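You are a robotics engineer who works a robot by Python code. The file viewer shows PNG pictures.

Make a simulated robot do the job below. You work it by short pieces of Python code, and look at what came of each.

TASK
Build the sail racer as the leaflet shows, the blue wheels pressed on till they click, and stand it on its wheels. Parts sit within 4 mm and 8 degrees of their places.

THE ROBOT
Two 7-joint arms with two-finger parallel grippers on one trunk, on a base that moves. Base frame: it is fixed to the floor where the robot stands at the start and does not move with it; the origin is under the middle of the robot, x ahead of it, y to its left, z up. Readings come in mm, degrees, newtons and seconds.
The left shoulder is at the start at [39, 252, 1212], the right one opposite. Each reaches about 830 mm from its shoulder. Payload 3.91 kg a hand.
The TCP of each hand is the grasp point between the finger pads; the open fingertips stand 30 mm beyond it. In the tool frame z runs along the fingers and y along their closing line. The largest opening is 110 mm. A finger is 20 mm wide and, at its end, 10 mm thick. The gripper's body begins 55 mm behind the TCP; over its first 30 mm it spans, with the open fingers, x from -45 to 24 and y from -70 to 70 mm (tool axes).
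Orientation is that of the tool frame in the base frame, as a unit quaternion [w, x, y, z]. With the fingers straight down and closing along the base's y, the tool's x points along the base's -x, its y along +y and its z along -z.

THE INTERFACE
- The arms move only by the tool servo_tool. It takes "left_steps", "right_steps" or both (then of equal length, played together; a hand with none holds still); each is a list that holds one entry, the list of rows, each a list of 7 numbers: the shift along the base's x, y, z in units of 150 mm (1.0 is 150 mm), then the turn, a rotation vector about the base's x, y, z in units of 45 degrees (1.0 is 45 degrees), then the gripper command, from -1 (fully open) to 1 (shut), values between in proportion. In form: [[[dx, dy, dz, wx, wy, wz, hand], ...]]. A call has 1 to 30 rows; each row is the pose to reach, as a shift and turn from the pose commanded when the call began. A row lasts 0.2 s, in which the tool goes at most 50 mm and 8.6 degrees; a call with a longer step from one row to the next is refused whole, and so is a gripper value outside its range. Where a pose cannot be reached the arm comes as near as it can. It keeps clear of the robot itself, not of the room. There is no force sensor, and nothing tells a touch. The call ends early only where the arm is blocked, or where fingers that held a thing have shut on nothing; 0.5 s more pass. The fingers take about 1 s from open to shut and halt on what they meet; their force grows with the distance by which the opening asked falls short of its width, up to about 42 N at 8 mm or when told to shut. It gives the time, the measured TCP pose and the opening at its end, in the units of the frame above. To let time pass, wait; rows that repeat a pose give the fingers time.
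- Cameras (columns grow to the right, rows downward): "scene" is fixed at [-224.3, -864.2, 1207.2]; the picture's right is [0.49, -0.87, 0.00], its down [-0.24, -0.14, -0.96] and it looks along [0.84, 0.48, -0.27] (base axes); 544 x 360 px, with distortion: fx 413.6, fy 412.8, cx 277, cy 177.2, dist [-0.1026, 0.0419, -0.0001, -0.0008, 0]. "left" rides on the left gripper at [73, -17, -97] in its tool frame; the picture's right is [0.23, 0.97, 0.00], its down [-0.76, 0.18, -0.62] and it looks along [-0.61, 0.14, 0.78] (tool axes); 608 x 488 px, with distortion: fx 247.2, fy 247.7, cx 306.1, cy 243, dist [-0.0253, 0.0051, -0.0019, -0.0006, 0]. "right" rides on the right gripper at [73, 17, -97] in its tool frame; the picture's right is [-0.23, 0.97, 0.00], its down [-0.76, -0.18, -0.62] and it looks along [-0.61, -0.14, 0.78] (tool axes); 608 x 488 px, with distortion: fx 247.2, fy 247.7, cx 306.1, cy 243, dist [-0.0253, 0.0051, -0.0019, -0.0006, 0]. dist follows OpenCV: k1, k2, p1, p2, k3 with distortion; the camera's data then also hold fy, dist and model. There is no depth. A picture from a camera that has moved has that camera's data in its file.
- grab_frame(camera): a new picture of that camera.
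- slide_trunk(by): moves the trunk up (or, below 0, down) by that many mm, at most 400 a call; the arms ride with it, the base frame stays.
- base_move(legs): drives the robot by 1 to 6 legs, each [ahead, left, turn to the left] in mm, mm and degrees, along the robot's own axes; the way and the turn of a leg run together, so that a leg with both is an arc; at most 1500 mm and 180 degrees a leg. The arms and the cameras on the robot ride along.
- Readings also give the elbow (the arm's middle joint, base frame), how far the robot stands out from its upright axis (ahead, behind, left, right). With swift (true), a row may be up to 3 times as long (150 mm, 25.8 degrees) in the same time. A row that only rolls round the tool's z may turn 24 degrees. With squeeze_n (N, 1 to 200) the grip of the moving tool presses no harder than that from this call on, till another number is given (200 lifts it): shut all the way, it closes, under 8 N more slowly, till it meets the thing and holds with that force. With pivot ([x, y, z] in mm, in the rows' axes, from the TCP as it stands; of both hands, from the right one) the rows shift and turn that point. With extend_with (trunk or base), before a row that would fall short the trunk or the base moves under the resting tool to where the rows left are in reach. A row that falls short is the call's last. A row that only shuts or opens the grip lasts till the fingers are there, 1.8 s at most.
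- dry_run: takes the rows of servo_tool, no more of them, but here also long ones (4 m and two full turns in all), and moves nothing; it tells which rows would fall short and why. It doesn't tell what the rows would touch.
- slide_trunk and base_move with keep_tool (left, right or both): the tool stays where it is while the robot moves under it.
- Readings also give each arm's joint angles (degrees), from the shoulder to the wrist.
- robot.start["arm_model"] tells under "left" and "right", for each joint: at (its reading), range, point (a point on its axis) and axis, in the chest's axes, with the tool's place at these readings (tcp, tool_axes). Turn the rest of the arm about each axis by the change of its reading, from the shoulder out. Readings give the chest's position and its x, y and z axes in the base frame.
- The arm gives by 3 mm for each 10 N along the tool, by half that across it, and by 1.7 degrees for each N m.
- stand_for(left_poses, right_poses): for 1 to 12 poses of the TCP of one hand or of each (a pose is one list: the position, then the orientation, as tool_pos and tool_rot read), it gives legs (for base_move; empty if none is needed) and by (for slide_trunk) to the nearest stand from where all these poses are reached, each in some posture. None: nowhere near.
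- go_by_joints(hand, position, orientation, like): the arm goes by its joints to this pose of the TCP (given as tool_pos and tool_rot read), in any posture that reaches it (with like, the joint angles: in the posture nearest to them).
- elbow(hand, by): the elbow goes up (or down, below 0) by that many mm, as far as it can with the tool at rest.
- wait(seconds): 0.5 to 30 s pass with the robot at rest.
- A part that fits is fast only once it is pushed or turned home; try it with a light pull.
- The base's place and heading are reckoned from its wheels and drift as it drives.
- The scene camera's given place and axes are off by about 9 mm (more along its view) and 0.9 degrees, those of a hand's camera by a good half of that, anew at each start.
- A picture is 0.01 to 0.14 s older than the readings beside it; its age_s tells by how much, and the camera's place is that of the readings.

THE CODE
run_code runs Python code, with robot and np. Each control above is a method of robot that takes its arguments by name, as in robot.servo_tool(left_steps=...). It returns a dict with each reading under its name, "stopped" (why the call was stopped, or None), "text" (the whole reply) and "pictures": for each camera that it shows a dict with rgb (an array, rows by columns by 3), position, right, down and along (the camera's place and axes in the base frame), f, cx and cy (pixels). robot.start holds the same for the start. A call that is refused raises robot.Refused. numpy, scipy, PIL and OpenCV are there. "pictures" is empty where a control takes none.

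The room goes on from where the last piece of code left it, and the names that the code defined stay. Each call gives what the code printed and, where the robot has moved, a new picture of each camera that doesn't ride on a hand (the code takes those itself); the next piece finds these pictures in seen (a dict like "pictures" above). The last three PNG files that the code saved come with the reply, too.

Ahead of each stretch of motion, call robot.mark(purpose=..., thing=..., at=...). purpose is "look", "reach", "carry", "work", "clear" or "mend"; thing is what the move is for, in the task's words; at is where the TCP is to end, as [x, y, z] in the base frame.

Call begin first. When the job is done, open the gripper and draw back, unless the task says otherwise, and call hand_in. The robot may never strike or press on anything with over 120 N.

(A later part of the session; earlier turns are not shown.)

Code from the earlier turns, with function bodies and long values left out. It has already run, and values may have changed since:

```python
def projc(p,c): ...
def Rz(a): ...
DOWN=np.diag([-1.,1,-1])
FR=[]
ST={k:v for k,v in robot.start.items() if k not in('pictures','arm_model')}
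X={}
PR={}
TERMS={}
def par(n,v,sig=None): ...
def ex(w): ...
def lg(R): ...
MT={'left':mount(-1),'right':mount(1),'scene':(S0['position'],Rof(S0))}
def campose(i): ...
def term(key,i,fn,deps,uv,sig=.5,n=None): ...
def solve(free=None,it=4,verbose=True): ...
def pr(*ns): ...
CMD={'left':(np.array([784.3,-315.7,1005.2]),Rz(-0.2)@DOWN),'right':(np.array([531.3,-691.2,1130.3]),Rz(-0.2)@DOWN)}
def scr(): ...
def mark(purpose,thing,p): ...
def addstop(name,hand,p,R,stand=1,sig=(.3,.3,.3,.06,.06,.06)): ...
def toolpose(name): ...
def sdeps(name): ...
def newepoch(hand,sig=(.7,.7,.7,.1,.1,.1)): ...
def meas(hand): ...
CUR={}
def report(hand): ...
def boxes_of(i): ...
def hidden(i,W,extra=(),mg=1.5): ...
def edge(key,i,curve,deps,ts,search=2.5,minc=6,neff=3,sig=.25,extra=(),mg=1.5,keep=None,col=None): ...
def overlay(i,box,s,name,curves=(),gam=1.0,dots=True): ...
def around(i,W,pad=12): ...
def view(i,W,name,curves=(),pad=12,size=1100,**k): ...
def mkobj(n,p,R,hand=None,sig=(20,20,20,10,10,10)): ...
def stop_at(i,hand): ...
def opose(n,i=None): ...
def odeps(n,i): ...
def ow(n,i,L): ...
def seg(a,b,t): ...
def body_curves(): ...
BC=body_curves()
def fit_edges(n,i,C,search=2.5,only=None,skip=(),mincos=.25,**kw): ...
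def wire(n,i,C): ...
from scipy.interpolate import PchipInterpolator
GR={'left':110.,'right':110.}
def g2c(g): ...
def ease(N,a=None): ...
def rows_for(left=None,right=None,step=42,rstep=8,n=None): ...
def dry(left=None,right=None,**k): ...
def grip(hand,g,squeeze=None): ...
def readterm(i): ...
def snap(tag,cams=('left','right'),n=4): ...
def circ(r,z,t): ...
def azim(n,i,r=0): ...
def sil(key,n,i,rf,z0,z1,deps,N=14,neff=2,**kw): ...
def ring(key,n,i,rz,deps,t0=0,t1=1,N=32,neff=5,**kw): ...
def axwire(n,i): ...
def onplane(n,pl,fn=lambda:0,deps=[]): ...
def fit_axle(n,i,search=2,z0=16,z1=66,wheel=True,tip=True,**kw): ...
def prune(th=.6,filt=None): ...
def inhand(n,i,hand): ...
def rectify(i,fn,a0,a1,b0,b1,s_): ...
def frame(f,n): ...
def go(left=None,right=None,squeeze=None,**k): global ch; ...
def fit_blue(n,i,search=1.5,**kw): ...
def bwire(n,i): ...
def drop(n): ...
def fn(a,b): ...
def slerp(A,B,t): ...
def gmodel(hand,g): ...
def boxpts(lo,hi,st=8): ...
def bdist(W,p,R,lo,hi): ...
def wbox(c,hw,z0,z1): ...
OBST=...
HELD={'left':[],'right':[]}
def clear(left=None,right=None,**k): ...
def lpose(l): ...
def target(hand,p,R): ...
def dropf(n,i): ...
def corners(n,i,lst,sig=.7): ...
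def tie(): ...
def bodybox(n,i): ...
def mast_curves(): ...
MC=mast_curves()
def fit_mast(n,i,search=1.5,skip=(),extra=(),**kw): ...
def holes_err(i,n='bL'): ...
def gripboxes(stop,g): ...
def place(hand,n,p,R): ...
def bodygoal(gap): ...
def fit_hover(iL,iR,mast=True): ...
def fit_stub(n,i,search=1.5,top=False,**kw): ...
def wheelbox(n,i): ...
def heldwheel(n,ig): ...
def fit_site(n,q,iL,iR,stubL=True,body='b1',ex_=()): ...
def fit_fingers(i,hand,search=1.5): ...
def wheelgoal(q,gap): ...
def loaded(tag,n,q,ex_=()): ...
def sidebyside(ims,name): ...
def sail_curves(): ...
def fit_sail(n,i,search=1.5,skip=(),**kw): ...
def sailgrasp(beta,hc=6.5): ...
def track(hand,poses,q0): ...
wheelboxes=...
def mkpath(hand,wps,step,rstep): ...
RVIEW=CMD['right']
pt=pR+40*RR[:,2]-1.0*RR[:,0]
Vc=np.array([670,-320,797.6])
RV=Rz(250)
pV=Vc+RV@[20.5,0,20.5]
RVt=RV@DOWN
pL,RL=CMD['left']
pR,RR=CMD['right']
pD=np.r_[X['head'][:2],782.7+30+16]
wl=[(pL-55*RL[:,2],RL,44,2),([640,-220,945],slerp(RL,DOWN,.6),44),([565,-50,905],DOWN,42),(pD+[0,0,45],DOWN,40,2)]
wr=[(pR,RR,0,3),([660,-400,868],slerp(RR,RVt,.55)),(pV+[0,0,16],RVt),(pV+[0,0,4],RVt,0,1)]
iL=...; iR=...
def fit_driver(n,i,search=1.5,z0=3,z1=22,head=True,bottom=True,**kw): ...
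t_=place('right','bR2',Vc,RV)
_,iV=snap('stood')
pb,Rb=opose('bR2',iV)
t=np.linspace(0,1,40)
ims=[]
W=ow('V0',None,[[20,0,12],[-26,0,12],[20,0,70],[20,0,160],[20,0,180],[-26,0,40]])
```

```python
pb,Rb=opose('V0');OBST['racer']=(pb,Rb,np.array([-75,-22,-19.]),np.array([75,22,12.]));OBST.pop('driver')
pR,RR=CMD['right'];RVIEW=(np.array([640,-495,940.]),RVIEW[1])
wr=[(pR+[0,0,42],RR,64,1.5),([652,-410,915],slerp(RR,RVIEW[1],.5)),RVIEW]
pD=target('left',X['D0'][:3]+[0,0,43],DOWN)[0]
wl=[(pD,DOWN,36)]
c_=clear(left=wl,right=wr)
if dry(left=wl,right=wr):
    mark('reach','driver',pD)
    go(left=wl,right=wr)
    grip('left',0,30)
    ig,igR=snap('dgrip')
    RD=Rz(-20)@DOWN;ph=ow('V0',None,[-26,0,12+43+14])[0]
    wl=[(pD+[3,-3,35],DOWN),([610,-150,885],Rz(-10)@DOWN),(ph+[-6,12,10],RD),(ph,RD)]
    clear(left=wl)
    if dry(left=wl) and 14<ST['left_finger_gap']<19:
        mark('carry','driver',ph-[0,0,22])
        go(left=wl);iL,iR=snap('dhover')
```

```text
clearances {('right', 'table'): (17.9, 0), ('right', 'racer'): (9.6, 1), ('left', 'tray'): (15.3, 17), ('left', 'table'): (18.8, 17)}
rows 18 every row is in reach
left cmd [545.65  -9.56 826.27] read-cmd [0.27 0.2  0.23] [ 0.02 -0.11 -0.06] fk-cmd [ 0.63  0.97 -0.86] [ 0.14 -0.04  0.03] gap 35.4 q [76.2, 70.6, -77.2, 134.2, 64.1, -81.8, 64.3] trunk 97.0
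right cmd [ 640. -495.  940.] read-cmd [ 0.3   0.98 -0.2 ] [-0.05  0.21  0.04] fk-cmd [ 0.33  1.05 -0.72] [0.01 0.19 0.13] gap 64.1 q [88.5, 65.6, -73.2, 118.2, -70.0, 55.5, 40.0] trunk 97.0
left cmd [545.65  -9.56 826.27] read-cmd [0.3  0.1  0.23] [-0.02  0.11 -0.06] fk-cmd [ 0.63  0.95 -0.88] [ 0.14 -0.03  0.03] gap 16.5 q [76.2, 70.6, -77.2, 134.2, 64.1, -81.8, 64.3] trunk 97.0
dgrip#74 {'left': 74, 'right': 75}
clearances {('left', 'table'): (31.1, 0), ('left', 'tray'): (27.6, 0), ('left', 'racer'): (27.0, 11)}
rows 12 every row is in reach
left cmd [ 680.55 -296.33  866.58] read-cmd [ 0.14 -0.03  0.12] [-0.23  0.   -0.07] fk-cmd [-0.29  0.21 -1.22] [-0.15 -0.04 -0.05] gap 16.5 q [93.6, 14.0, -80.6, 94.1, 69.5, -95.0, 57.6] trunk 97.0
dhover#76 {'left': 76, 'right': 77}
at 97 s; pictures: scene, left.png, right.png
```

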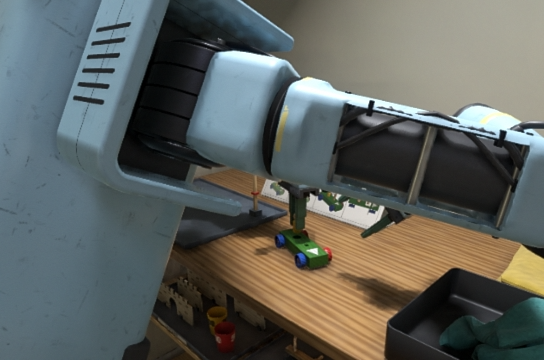

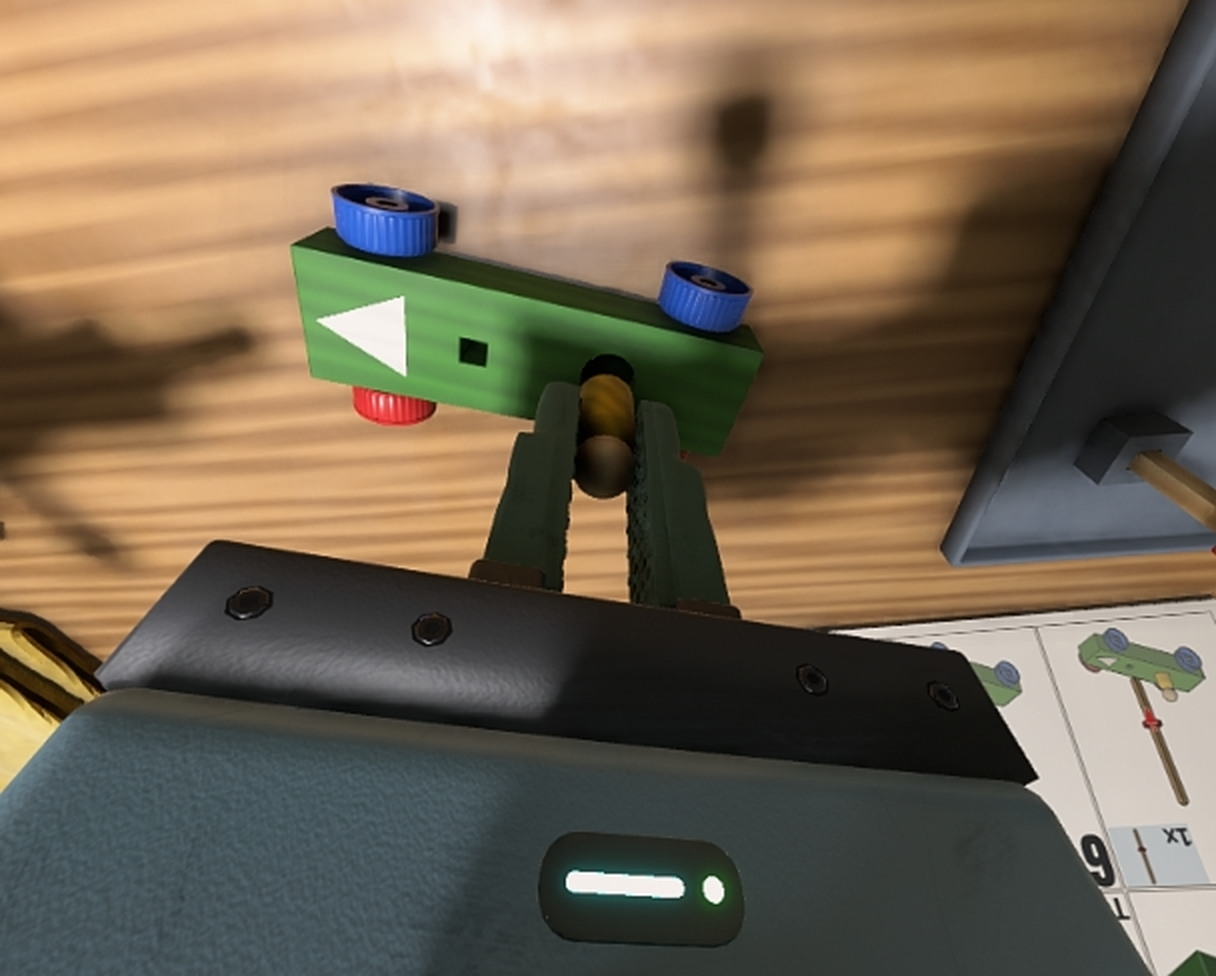

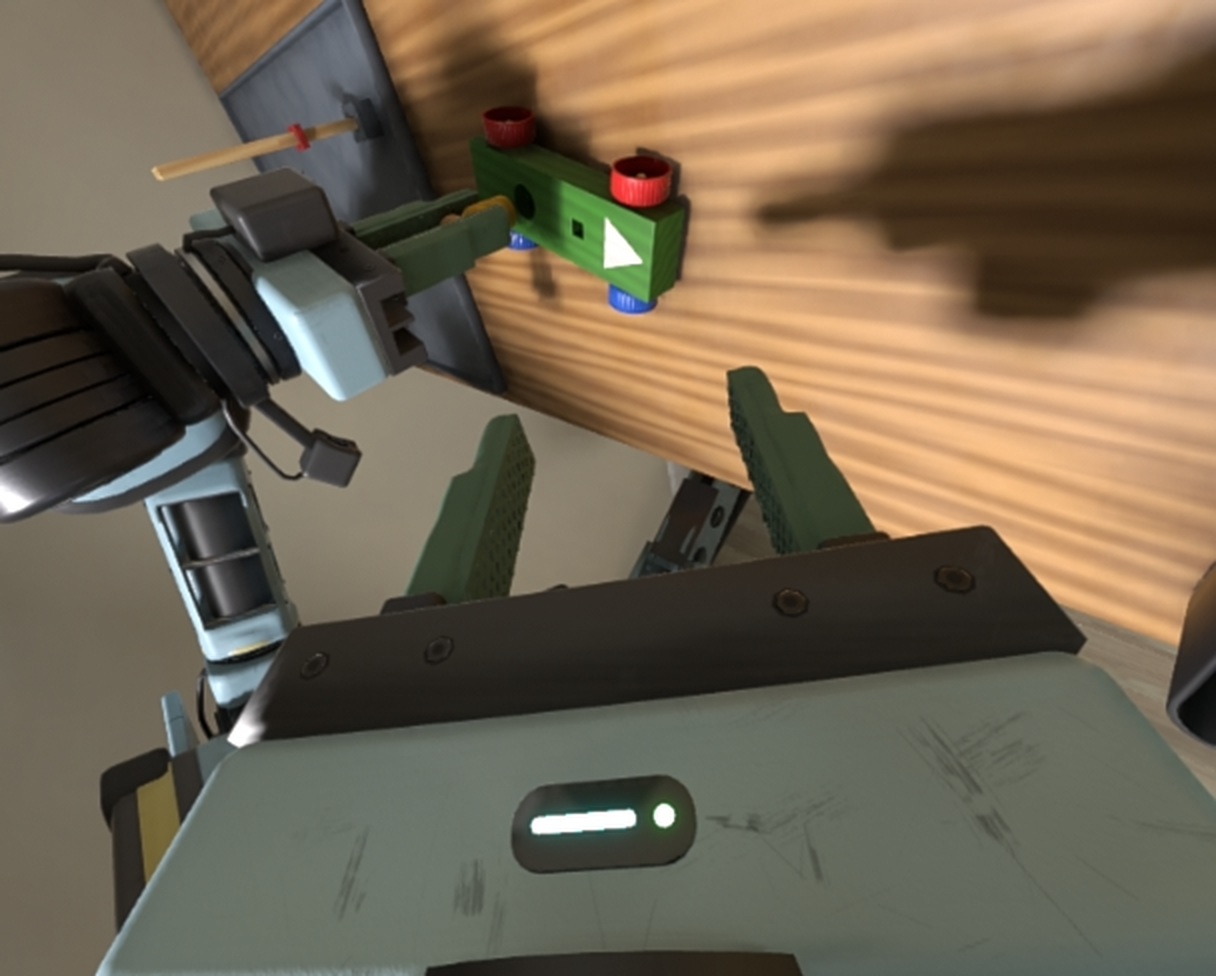

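```python
mkobj('GD',[0,0,43],DOWN,hand='left',sig=(2,.2,1,.2,.7,.02))
term(('on','GD'),None,lambda ig=ig:opose('GD',ig)[0][2]-X['ztray'][0],odeps('GD',ig)+['ztray'],None,.15)
def dbox(n,i):
    p,R=opose(n,i);return (p,R,np.array([-9,-9,0.]),np.array([9,9,46.]))
for srch in(2,1.5,1.2):
    for i in(ig,iL): fit_driver('GD',i,srch,z0=2,z1=12,minc=4,mg=-.5)
    fit_edges('V0',iL,BC,srch,skip=('ah','dh'),extra=wheelboxes('V0',iL)+[dbox('GD',iL)],mg=1)
    for i in(igR,iR):
        fit_edges('V0',i,BC,srch,skip=('ah','sq'),extra=wheelboxes('V0',i)+[dbox('GD',i)],mg=1);fit_mast('M0',i,srch,skip=('ct','cb'))
    fit_sail('S0',ig,min(srch,1.5))
    solve(verbose=False)
prune();solve();pr('GD','V0',CUR['left'],'md','M0')
e=opose('GD',iL)[0]-ow('V0',None,[-26,0,12])[0];print(e,lg(opose('GD',iL)[1]))
view(iL,np.vstack(wire('V0',iL,BC)+[ow('GD',iL,[0,0,50])]),'a.png',gam=.6,size=1500)
```

```text
pruned [('S0', 38, ('h', -1, 1, 3)), ('S0', 40, ('h', -1, 1, 3)), ('S0', 1, ('ts', 1, -1, -1)), ('V0', 73, ('e', 1, -1, 1))]
cost 1873.2 terms 982
GD [ 0.37  0.1  42.8   0.13 -0.18 -0.  ] +- [0.21 0.09 0.35 0.15 0.41 0.02]
V0 [ 672.1  -319.86  797.58   -0.03   -0.03    0.24] +- [0.2  0.25 0.25 0.07 0.09 0.06]
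s76 [-0.58  0.06  0.21 -0.13 -0.06 -0.  ] +- [0.22 0.26 0.23 0.07 0.07 0.06]
md [ 4.02  7.79  5.39 99.75  2.7 ] +- [0.02 0.05 0.08 0.26 0.48]
M0 [747.82 -75.8  849.38   0.08  -0.    -1.11] +- [0.15 0.19 0.24 0.13 0.06 0.54]
[-0.89 -0.51 14.12] [ -0.3   -0.22 -20.05]
at 97 s; pictures: a.png
```

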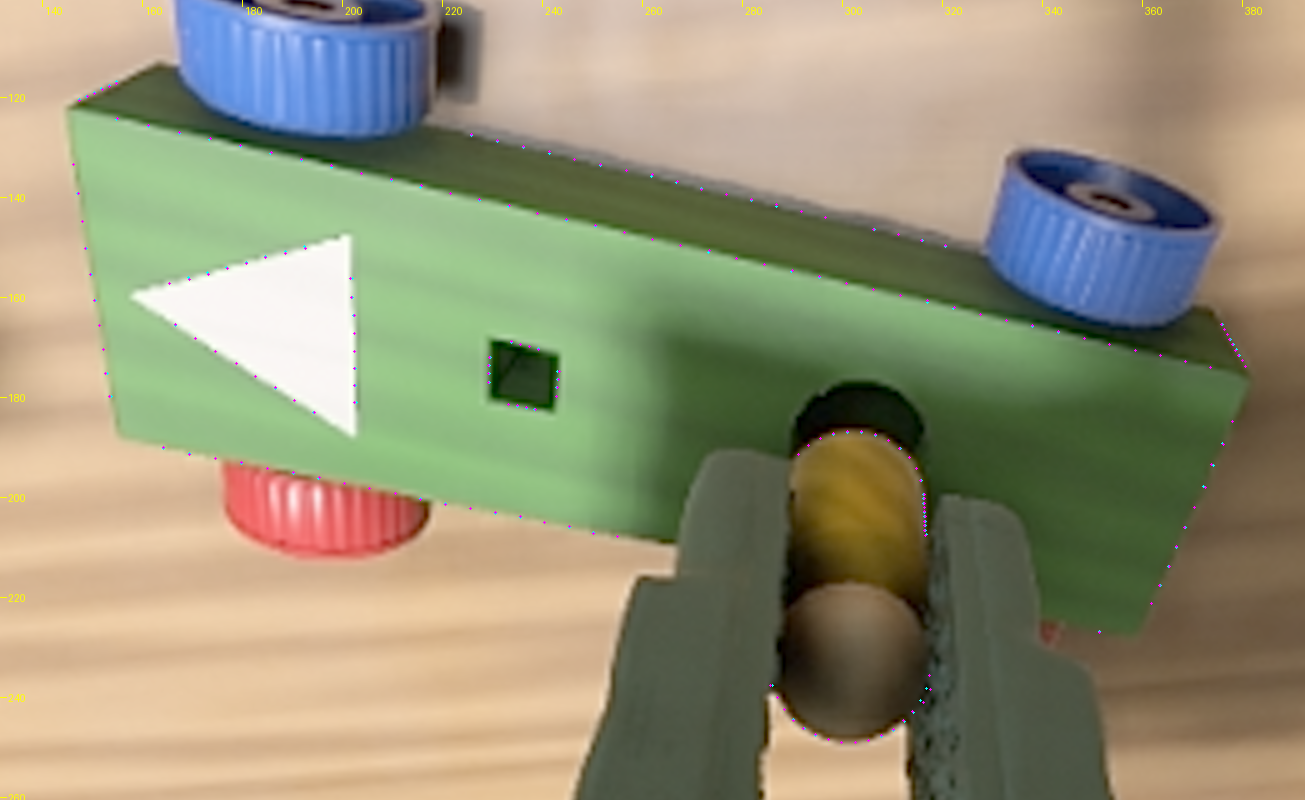

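```python
pL,RL=CMD['left'];p0d=pL-e
def look_racer(tag,V='V0',extra=lambda i:[],load=False,free=None):
    iL,iR=snap(tag)
    if load: PR[CUR['left']][1][:]=[1.5,1.5,10,.5,.5,.5]
    for srch in(2,1.2):
        fit_edges(V,iL,BC,srch,skip=('ah','dh'),extra=wheelboxes(V,iL)+extra(iL),mg=1)
        fit_edges(V,iR,BC,srch,skip=('ah','sq','dh'),extra=wheelboxes(V,iR)+extra(iR),mg=1)
        solve([CUR['left'],CUR['right']]+(free or []),verbose=False)
    return iL,iR
go(left=[(p0d+[0,0,1.5],RL)],n=3)
iL,iR=look_racer('dnear',extra=lambda i:[dbox('GD',i)])
e=opose('GD',iL)[0]-ow('V0',None,[-26,0,12])[0];print(e)
assert np.abs(e[:2]).max()<1.2
p0d=CMD['left'][0]-e*[.7,.7,1]
mark('work','driver into its seat',p0d-[0,0,8])
go(left=[(p0d+[0,0,.5],RL),(p0d-[0,0,11],RL)],n=5)
pb,Rb=opose('V0');mkobj('V1',pb,Rb,sig=(2,2,.2,.1,.1,1))
iL,iR=look_racer('din',V='V1',extra=lambda i:[dbox('GD',i)],load=True,free=['V1'])
print(X[CUR['left']],X['V1'][:3]-pb,opose('GD',iL)[0]-ow('V1',None,[-26,0,12])[0])
```

```text
left cmd [ 681.44 -295.82  853.97] read-cmd [ 1.06  0.37 -0.17] [-0.11  0.   -0.07] fk-cmd [-0.12  1.04 -0.67] [-0.16  0.   -0.05] gap 16.5 q [92.6, 14.1, -81.2, 93.3, 68.5, -93.9, 56.9] trunk 97.0
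dnear#78 {'left': 78, 'right': 79}
[0.48 0.89 2.2 ]
left cmd [ 681.11 -296.44  840.77] read-cmd [0.1  0.78 0.83] [-0.23  0.   -0.07] fk-cmd [0.78 0.09 0.74] [-0.17 -0.05  0.04] gap 16.5 q [91.6, 13.8, -81.8, 92.2, 67.4, -92.8, 56.4] trunk 97.0
din#80 {'left': 80, 'right': 81}
[ 0.04  0.33  2.02 -0.15 -0.08  0.07] [ 0.34  0.1  -0.18] [-0.04 -0.48 -9.68]
at 100 s; pictures: scene, left.png, right.png
```

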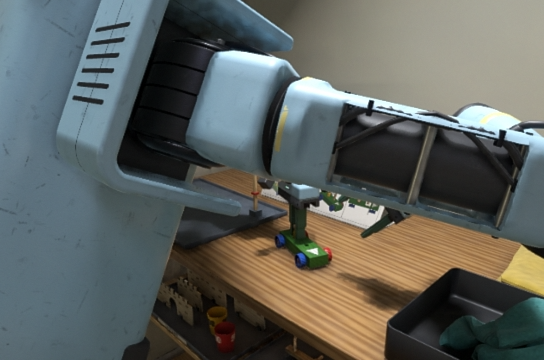

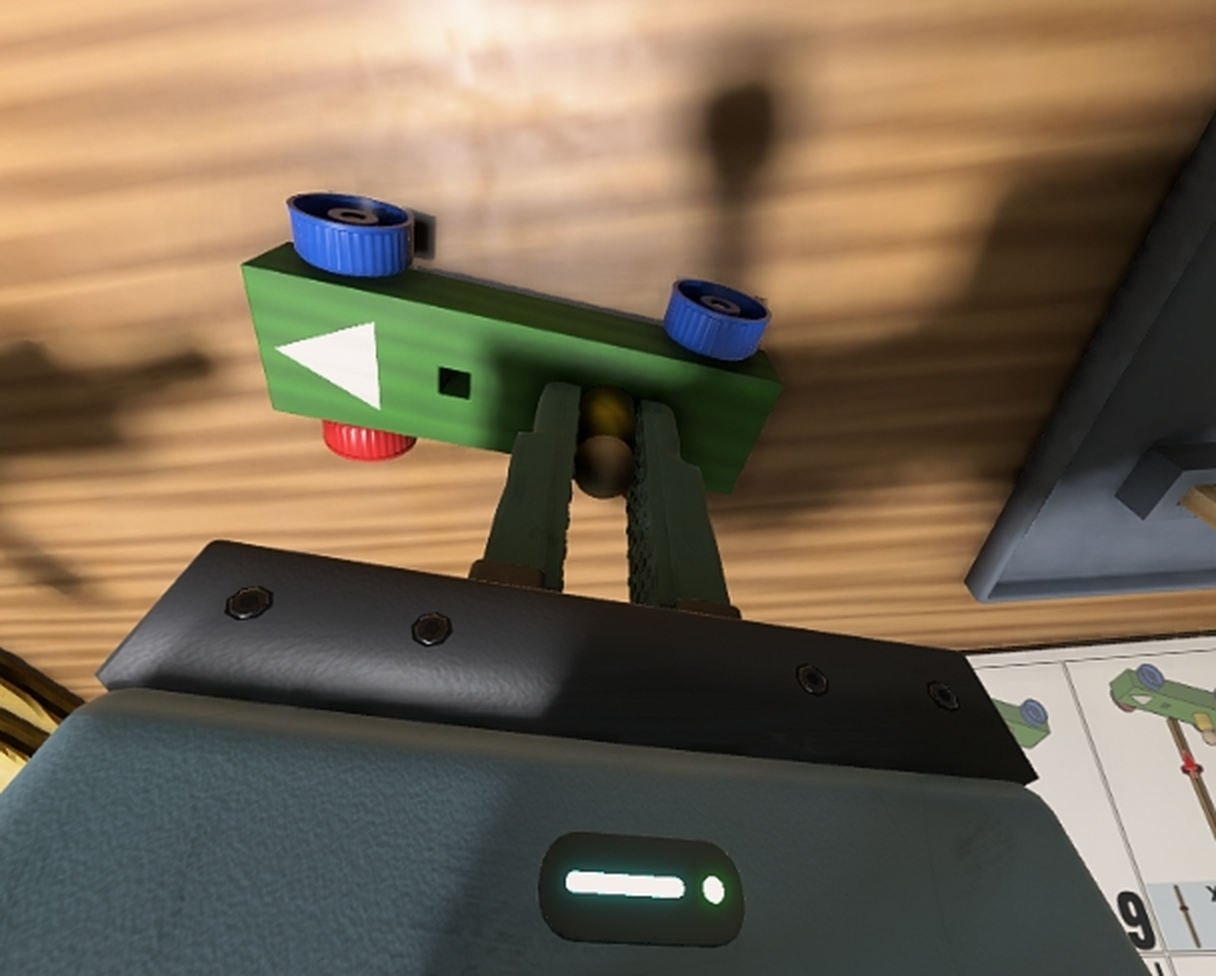

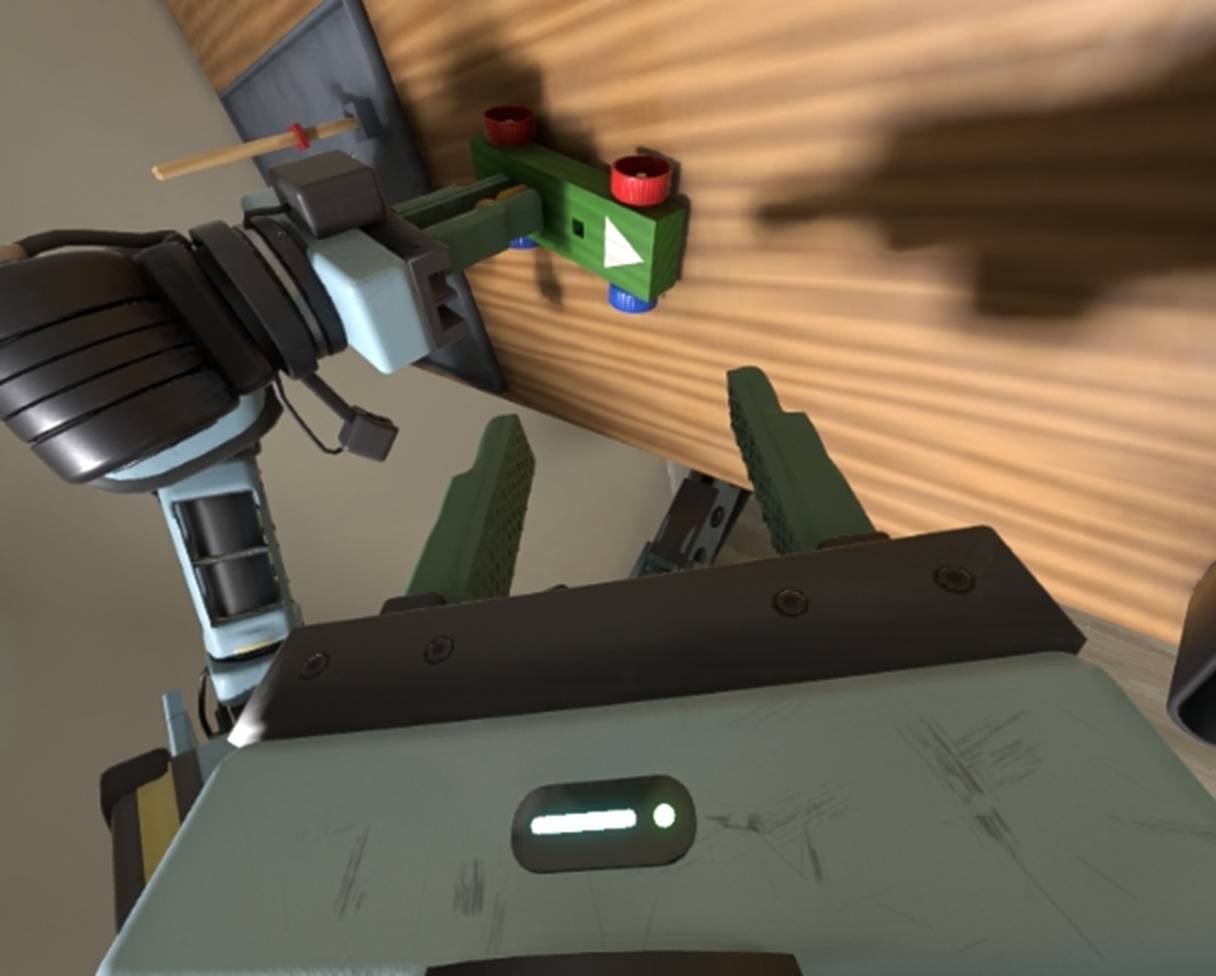

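```python
mark('clear','driver',CMD['left'][0]+[0,0,50])
grip('left',34)
OBST['driver']=wbox(ow('V1',None,[-26,0,0])[0],9,800,846)
pm,Rm=opose('M0');RM=Rz(-0.7)@DOWN;pM=pm+[0,0,70.4];pL,RL=CMD['left']
wl=[(pL+[0,0,45],RL,34,1.5),([688,-190,915],slerp(RL,RM,.6)),([705,-82,920],RM),(pM+[-22,0,0],RM,30,1),(pM,RM,28,1)]
c_=clear(left=wl)
if dry(left=wl) and c_[('left','mast')][0]>7:
    mark('reach','mast',pM)
    go(left=wl);iL,iR=snap('mast')
    for srch in(2,1.2): fit_mast('M0',iL,srch,mg=.5);fit_sail('S0',iL,1.5);solve(verbose=False)
    p_,R_=inhand('M0',iL,'left');print(p_,lg(R_@DOWN));pr('M0','md')
    view(iL,np.vstack(wire('M0',iL,MC)+[ow('M0',iL,[0,0,-70])]),'a.png',gam=.6,size=1100,pad=25)
```

```text
left cmd [ 681.11 -296.44  840.77] read-cmd [-0.66  0.53 -0.67] [-0.11  0.12 -0.07] fk-cmd [-0.07 -0.09 -1.45] [-0.15  0.07 -0.  ] gap 34.1 q [91.4, 13.8, -81.9, 92.2, 67.3, -92.7, 56.4] trunk 97.0
clearances {('left', 'table'): (41.6, 0), ('left', 'racer'): (9.4, 0), ('left', 'driver'): (5.8, 0), ('left', 'mast'): (10.0, 12)}
rows 13 every row is in reach
left cmd [747.82 -75.8  919.78] read-cmd [-0.47  0.14 -0.48] [ 0.26 -0.19 -0.06] fk-cmd [-0.21  1.39 -1.  ] [ 0.21 -0.11  0.12] gap 28.4 q [95.7, 41.6, -70.5, 96.3, 76.1, -97.8, 50.9] trunk 97.0
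mast#82 {'left': 82, 'right': 83}
[ 0.41 -1.1  69.65] [0.13 0.14 0.42]
M0 [747.88 -75.94 849.54   0.06  -0.02  -1.13] +- [0.15 0.17 0.23 0.1  0.06 0.51]
md [ 4.02  7.76  5.4  99.73  2.24] +- [0.02 0.04 0.08 0.25 0.37]
at 103 s; pictures: scene, left.png, right.png, a.png
```

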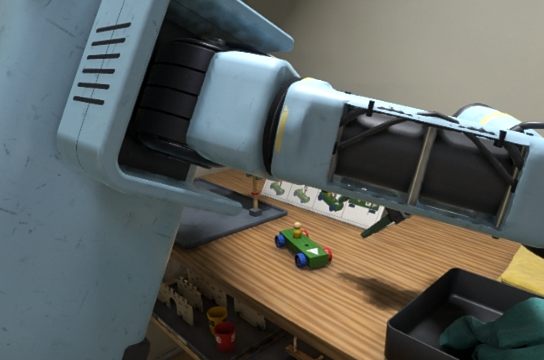

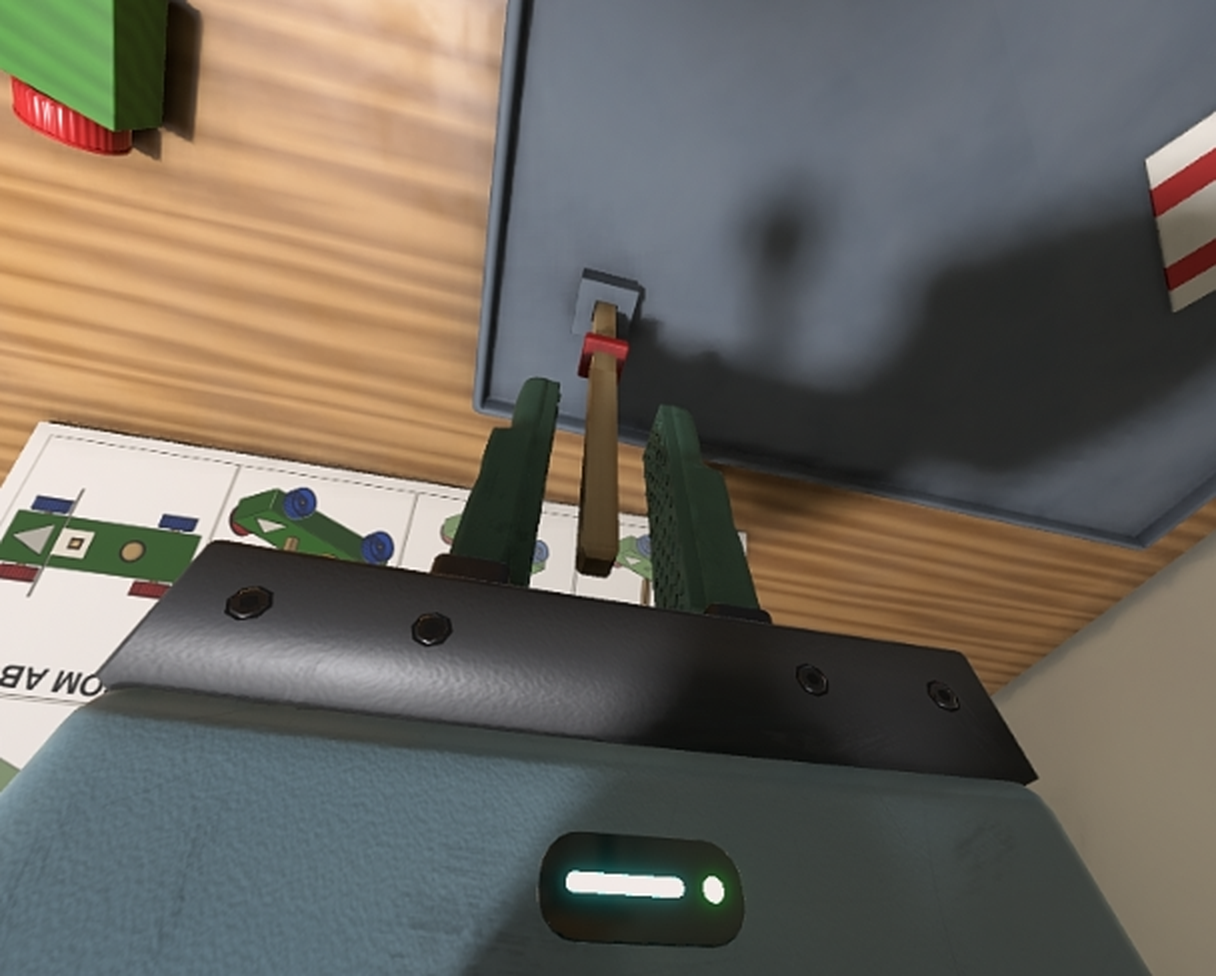

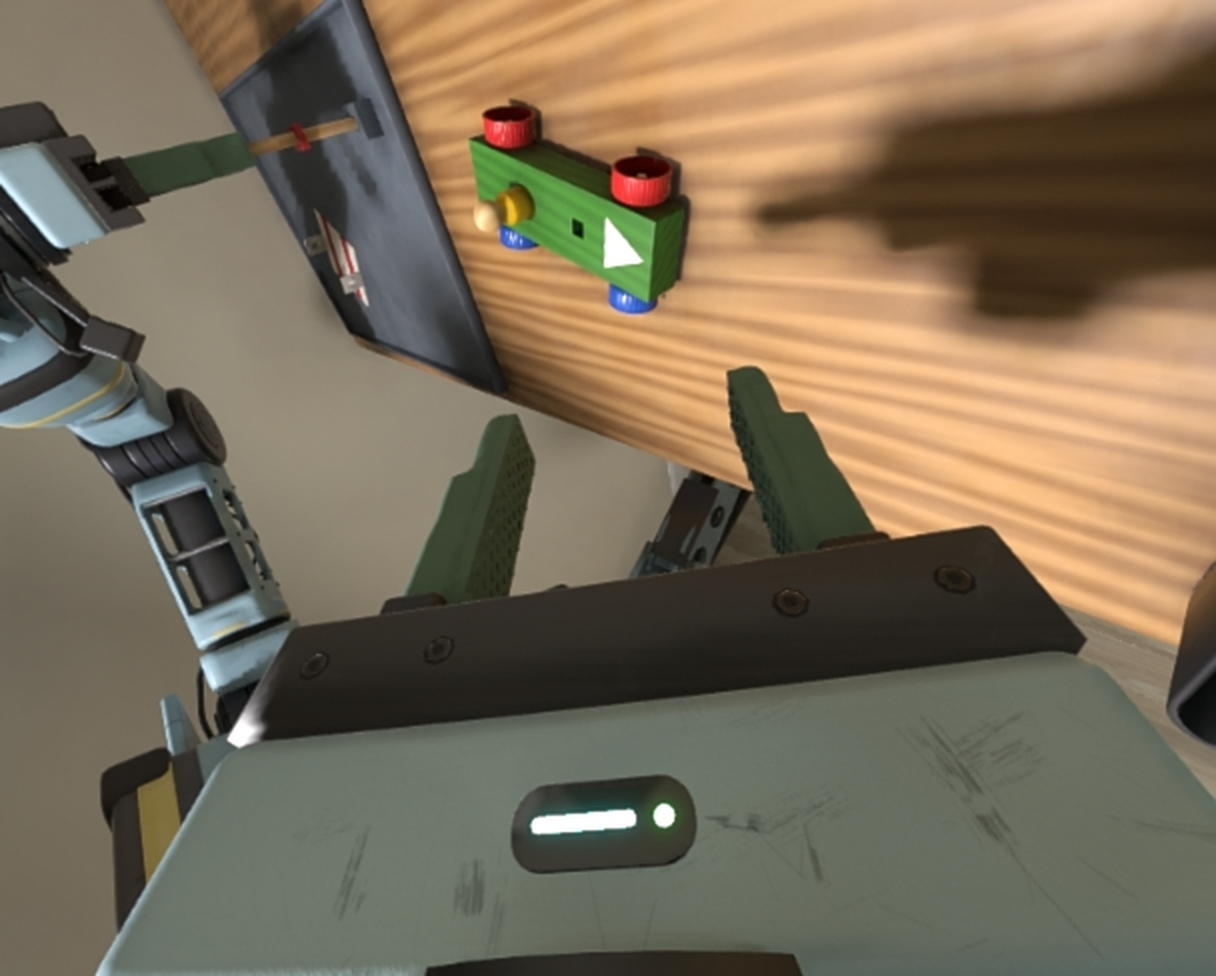

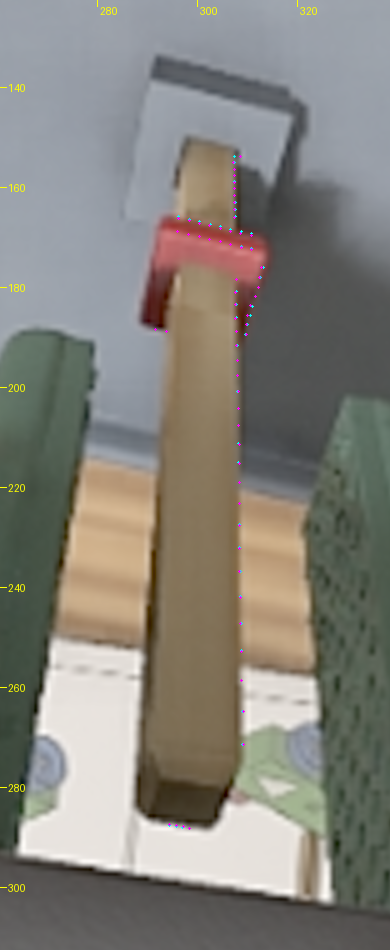

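```python
pL,RL=CMD['left'];go(left=[(pL+[0,-.8,0],RL,18)],n=1)
grip('left',0,200)
ig,igR=snap('mgrip')
OBST.pop('mast');HELD['left']=[(np.array([-4,-4,-30.]),np.array([4,4,137.]))]
pb,Rb=opose('V1');RD=Rb@Rz(90)@DOWN;print(lg(RD@DOWN))
ph=ow('V1',None,[20,0,12+136.5+16])[0];pL,RL=CMD['left']
wl=[(pL+[0,0,18],RL,0,1.2),(pL+[0,0,36],RL,0,.8),([737,-210,972],slerp(RL,RD,.5)),([712,-318,973],RD),(ph,RD,0,1.6)]
c_=clear(left=wl)
if dry(left=wl) and 5<ST['left_finger_gap']<9:
    mark('carry','mast',ph-[0,0,34])
    go(left=wl);iL,iR=snap('mhover',n=6)
```

```text
left cmd [747.82 -76.6  919.78] read-cmd [-0.86 -0.45  0.32] [ 0.26 -0.19 -0.17] fk-cmd [-0.11 -0.41 -0.91] [ 0.17 -0.2  -0.06] gap 18.5 q [95.7, 41.3, -70.5, 96.3, 76.0, -97.8, 51.0] trunk 97.0
left cmd [747.82 -76.6  919.78] read-cmd [-0.95 -0.16  0.22] [-0.02  0.11  0.06] fk-cmd [-0.12  0.39 -0.63] [-0.09  0.1   0.  ] gap 7.5 q [95.7, 41.4, -70.4, 96.1, 76.4, -97.8, 50.8] trunk 97.0
mgrip#84 {'left': 84, 'right': 85}
[ -0.05  -0.04 -19.74]
clearances {('left', 'table'): (7.9, 0), ('left', 'tray'): (4.4, 0), ('left', 'racer'): (15.4, 13), ('left', 'driver'): (19.8, 10)}
rows 14 every row is in reach
left cmd [ 665.62 -338.55  961.93] read-cmd [-0.49 -0.2  -1.13] [0.06 0.26 0.04] fk-cmd [-0.9  -0.69 -2.09] [0.03 0.29 0.11] gap 7.4 q [104.4, 7.4, -78.4, 93.7, 80.2, -100.7, 64.9] trunk 97.0
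mhover#86 {'left': 86, 'right': 87}
at 108 s; pictures: scene, left.png, right.png
```

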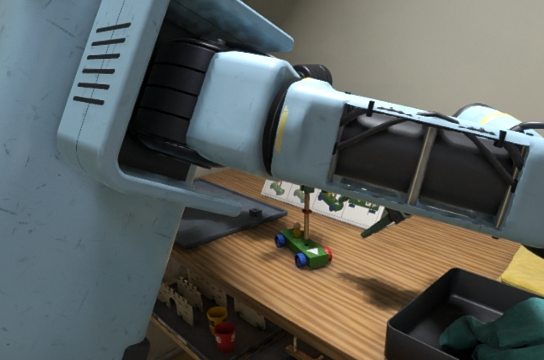

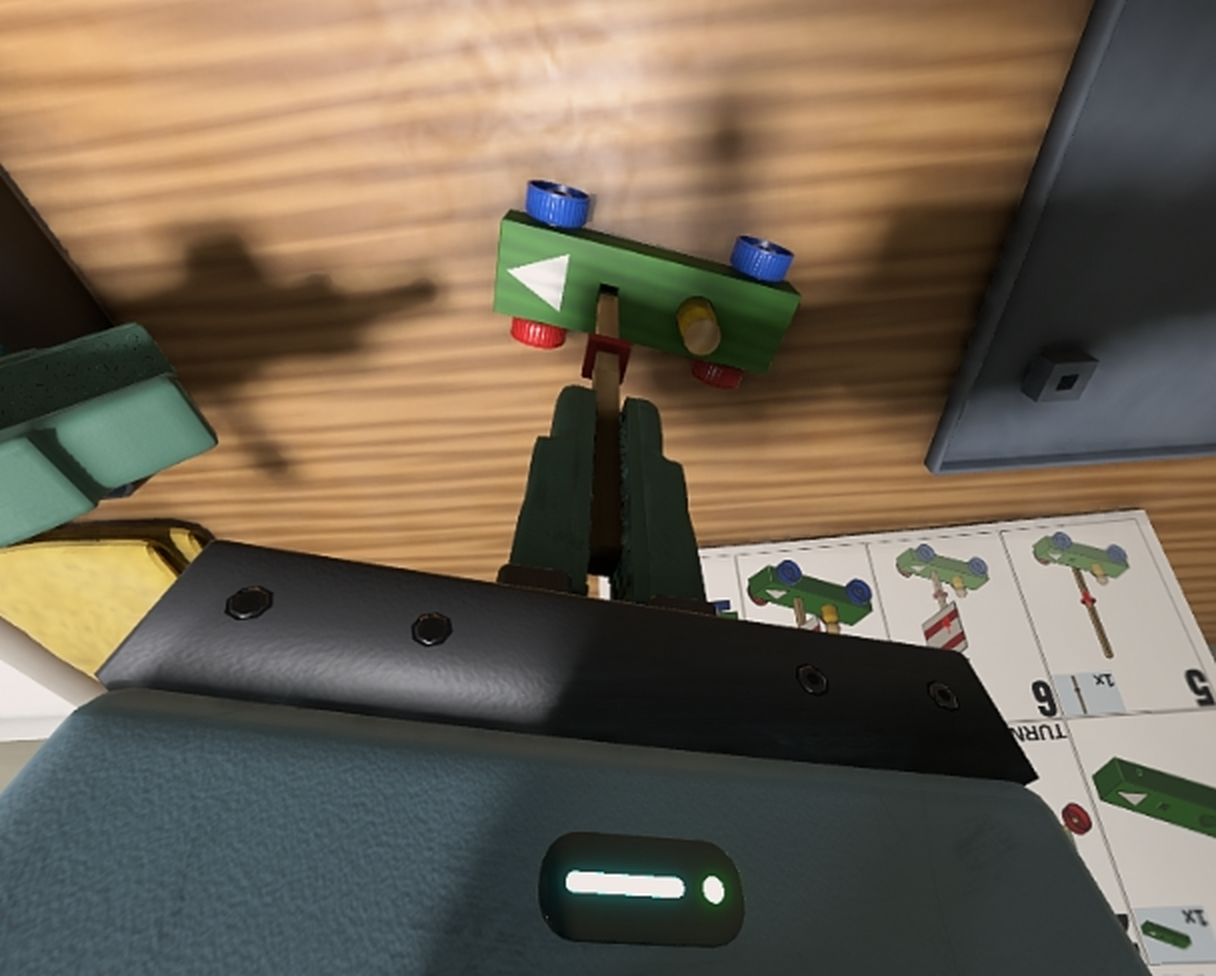

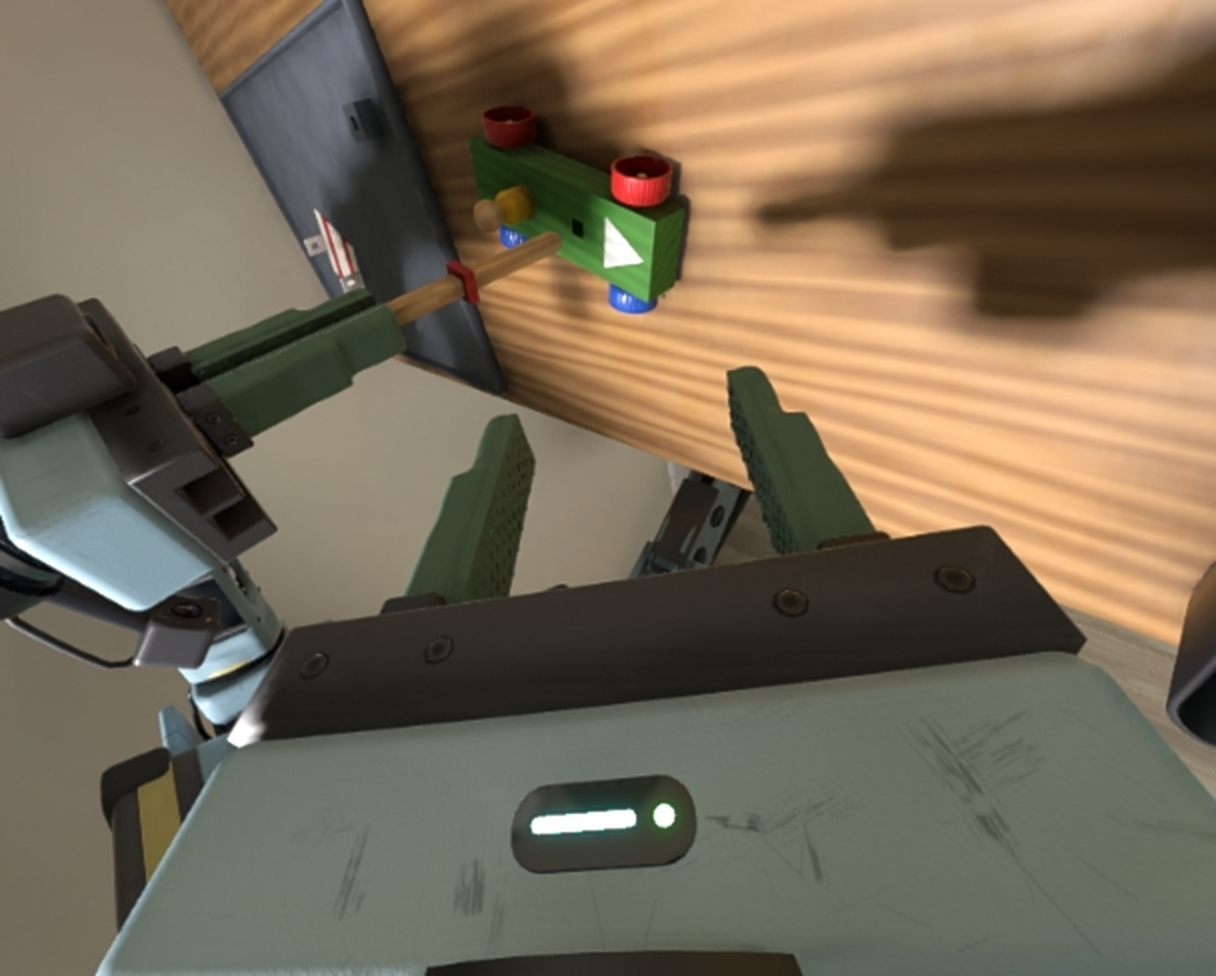

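```python
par('mb',66.8,1.5)
def mast_sil(n,i,z0,z1,key,search=1.5,N=14,**kw):
    p,R=opose(n,i);c=(campose(i)[0]-p)@R;cs=[(a,b) for a in(-1,1) for b in(-1,1)]
    an=[np.cross(-c[:2],np.array(k)*4-c[:2])/np.linalg.norm(np.array(k)*4-c[:2]) for k in cs]
    for j in(int(np.argmin(an)),int(np.argmax(an))):
        a,b=cs[j];edge((n,i,(key,a,b)),i,lambda t,a=a,b=b:ow(n,i,seg([a*X['md'][0],b*X['md'][0],z0],[a*X['md'][0],b*X['md'][0],z1],t)),['md']+odeps(n,i),np.linspace(0,1,N),search,neff=2,**kw)
def collarbox(n,i):
    p,R=opose(n,i);return (p,R,np.array([-8,-8,-5.5]),np.array([8,8,0.]))
def mastbox(n,i):
    p,R=opose(n,i);return (p,R,np.array([-4,-4,-67.]),np.array([4,4,100.]))
def fit_mast2(n,i,search=1.5,foot=True,top=False,zlo=-62,extra=(),**kw):
    mast_sil(n,i,zlo,-8,'slo',search,extra=[collarbox(n,i)]+list(extra),**kw);mast_sil(n,i,3,95,'sup',search,N=30,extra=extra,**kw)
    p,R=opose(n,i)
    fit_edges(n,i,{k:v for k,v in MC.items() if k[0] in('ct','cb')},search,extra=[(p,R,np.array([-3.5,-3.5,2]),np.array([3.5,3.5,100]))]+list(extra),**kw)
    if top: fit_edges(n,i,{k:v for k,v in MC.items() if k[0]=='top'},search,extra=extra,**kw)
mkobj('GM',[0.4,0,69.7],DOWN,hand='left',sig=(1.5,.15,.6,.12,.7,.3))
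pb,Rb=opose('V1');mkobj('V2',pb,Rb,sig=(2,2,1,.1,.1,1));onplane('V2','ztab',lambda:18.8);TERMS[('on','V2')]['sig']=.2
def drv(V): 
    p,R=opose(V);return (p,R,np.array([-35,-9,12.]),np.array([-17,9,48.]))
def fit_racer(V,i,srch,extra=()): fit_edges(V,i,BC,srch,skip=('ah','dh'),extra=wheelboxes(V,i)+[drv(V)]+list(extra),mg=1)
def fit_mh(iL,iR):
    for srch in(2,1.5,1.2):
        for i in(iL,iR): fit_mast2('GM',i,srch,mg=.5);fit_racer('V2',i,srch,[mastbox('GM',i),collarbox('GM',i)])
        solve(verbose=False)
    prune();solve();pr('GM','V2',CUR['left'])
    e=ow('GM',iL,[0,0,-66.8])[0]-ow('V2',None,[20,0,12])[0];print('foot minus hole',e,'turn',lg(opose('GM',iL)[1]@(opose('V2')[1]@Rz(90)).T));return e
for i in(83,85): fit_racer('V2',i,1.5)
e=fit_mh(iL,iR)
sqc=lambda n,i,z,w:ow(n,i,[[w,w,z],[w,-w,z],[-w,-w,z],[-w,w,z],[w,w,z]])
sidebyside([view(i,np.vstack([sqc('GM',i,-85,12),sqc('GM',i,30,12)]),None,[sqc('GM',i,-66.8,2.5)],size=760,gam=.6) for i in(iL,iR)],'a.png')
```

```text
pruned [('S0', 38, ('te', -1, -1)), ('S0', 1, ('h', -1, 1, 1))]
cost 2088.2 terms 1125
GM [-0.04 -0.02 70.2  -0.03 -0.13  0.06] +- [0.17 0.08 0.29 0.09 0.18 0.29]
V2 [ 672.77 -319.74  797.75    0.03   -0.04   -0.01] +- [0.31 0.32 0.23 0.08 0.09 0.08]
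s86 [-0.66 -0.12 -0.11  0.06  0.25  0.13] +- [0.28 0.3  0.26 0.07 0.07 0.07]
foot minus hole [-1.13  0.14 14.78] turn [-0.    0.18  0.04]
at 108 s; pictures: a.png
```

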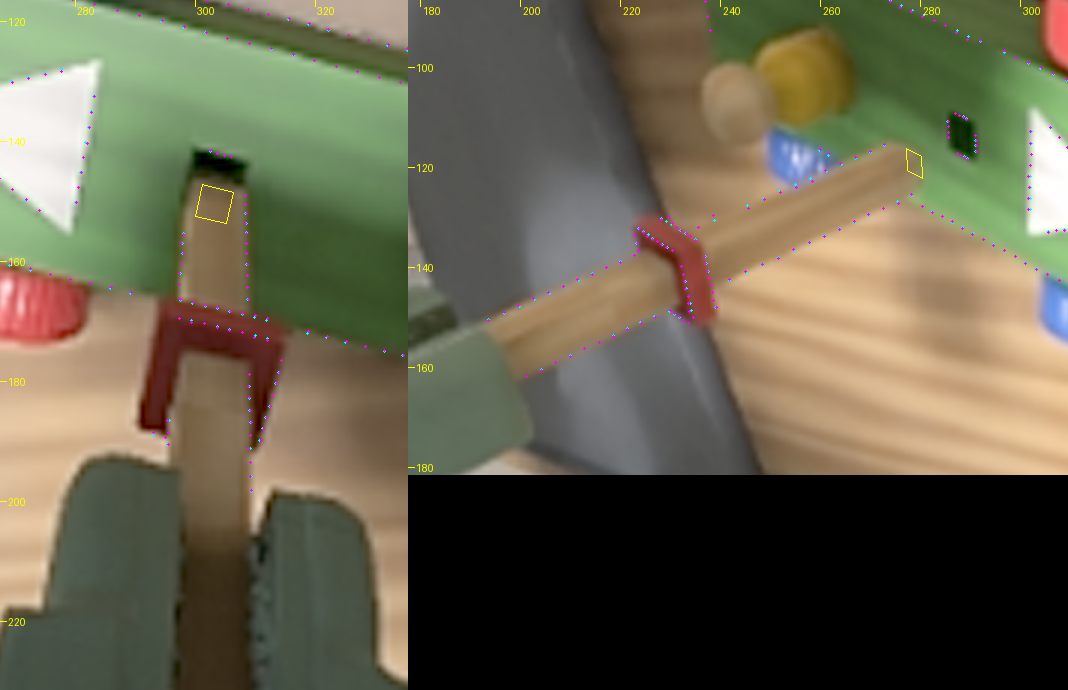

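```python
pL,RL=CMD['left'];go(left=[(pL-e*[.8,.8,1]+[0,0,1.5],RL)],n=3)
iL,iR=snap('mnear',n=6);e=fit_mh(iL,iR)
assert np.abs(e[:2]).max()<1.3
p0m=CMD['left'][0]-e*[.7,.7,1]
mark('work','mast into its hole',p0m-[0,0,18])
go(left=[(p0m+[0,0,.5],RL),(p0m-[0,0,7],RL)],n=5)
def mast_depth(tag,V):
    pb,Rb=opose('V2');mkobj(V,pb,Rb,sig=(2,2,.2,.1,.1,1))
    iL,iR=look_racer(tag,V=V,extra=lambda i:[drv('V2'),mastbox('GM',i),collarbox('GM',i)],load=True,free=[V])
    for srch in(2,1.2): fit_mast2('GM',iR,srch,zlo=-42,mg=.5);solve([V,CUR['left'],CUR['right']],verbose=False)
    e=ow('GM',iL,[0,0,-66.8])[0]-ow(V,None,[20,0,12])[0];print('gives',X[CUR['left']],'racer moved',X[V][:3]-pb,'foot minus hole',e);return iL,iR,e
iL,iR,e=mast_depth('min','V3')
```

```text
left cmd [ 666.53 -338.66  948.65] read-cmd [ 0.44 -0.22 -0.65] [0.06 0.26 0.04] fk-cmd [-0.18  0.09 -1.37] [0.03 0.27 0.06] gap 7.4 q [103.3, 7.6, -79.2, 93.4, 79.0, -99.7, 64.3] trunk 97.0
mnear#88 {'left': 88, 'right': 89}
pruned [('S0', 40, ('te', -1, -1))]
cost 2133.2 terms 1167
GM [-0.07  0.   70.26 -0.08 -0.1   0.1 ] +- [0.14 0.07 0.25 0.07 0.14 0.27]
V2 [ 672.79 -319.75  797.66    0.03   -0.04   -0.01] +- [0.26 0.26 0.22 0.07 0.08 0.07]
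s88 [-0.02 -0.02  0.31  0.06  0.21  0.1 ] +- [0.24 0.26 0.22 0.07 0.06 0.06]
foot minus hole [0.51 0.22 1.95] turn [ 0.06  0.15 -0.02]
left cmd [ 666.17 -338.81  939.7 ] read-cmd [ 0.32 -0.22 -0.9 ] [0.06 0.38 0.04] fk-cmd [-0.41 -0.   -1.41] [ 0.12  0.32 -0.04] gap 7.4 q [102.5, 7.6, -79.8, 93.3, 78.2, -99.1, 64.1] trunk 97.0
min#90 {'left': 90, 'right': 91}
gives [ 0.26  0.13 -0.12  0.12  0.28  0.05] racer moved [ 0.17 -0.04 -0.02] foot minus hole [ 0.12  0.4  -7.4 ]
at 110 s; pictures: scene, left.png, right.png
```

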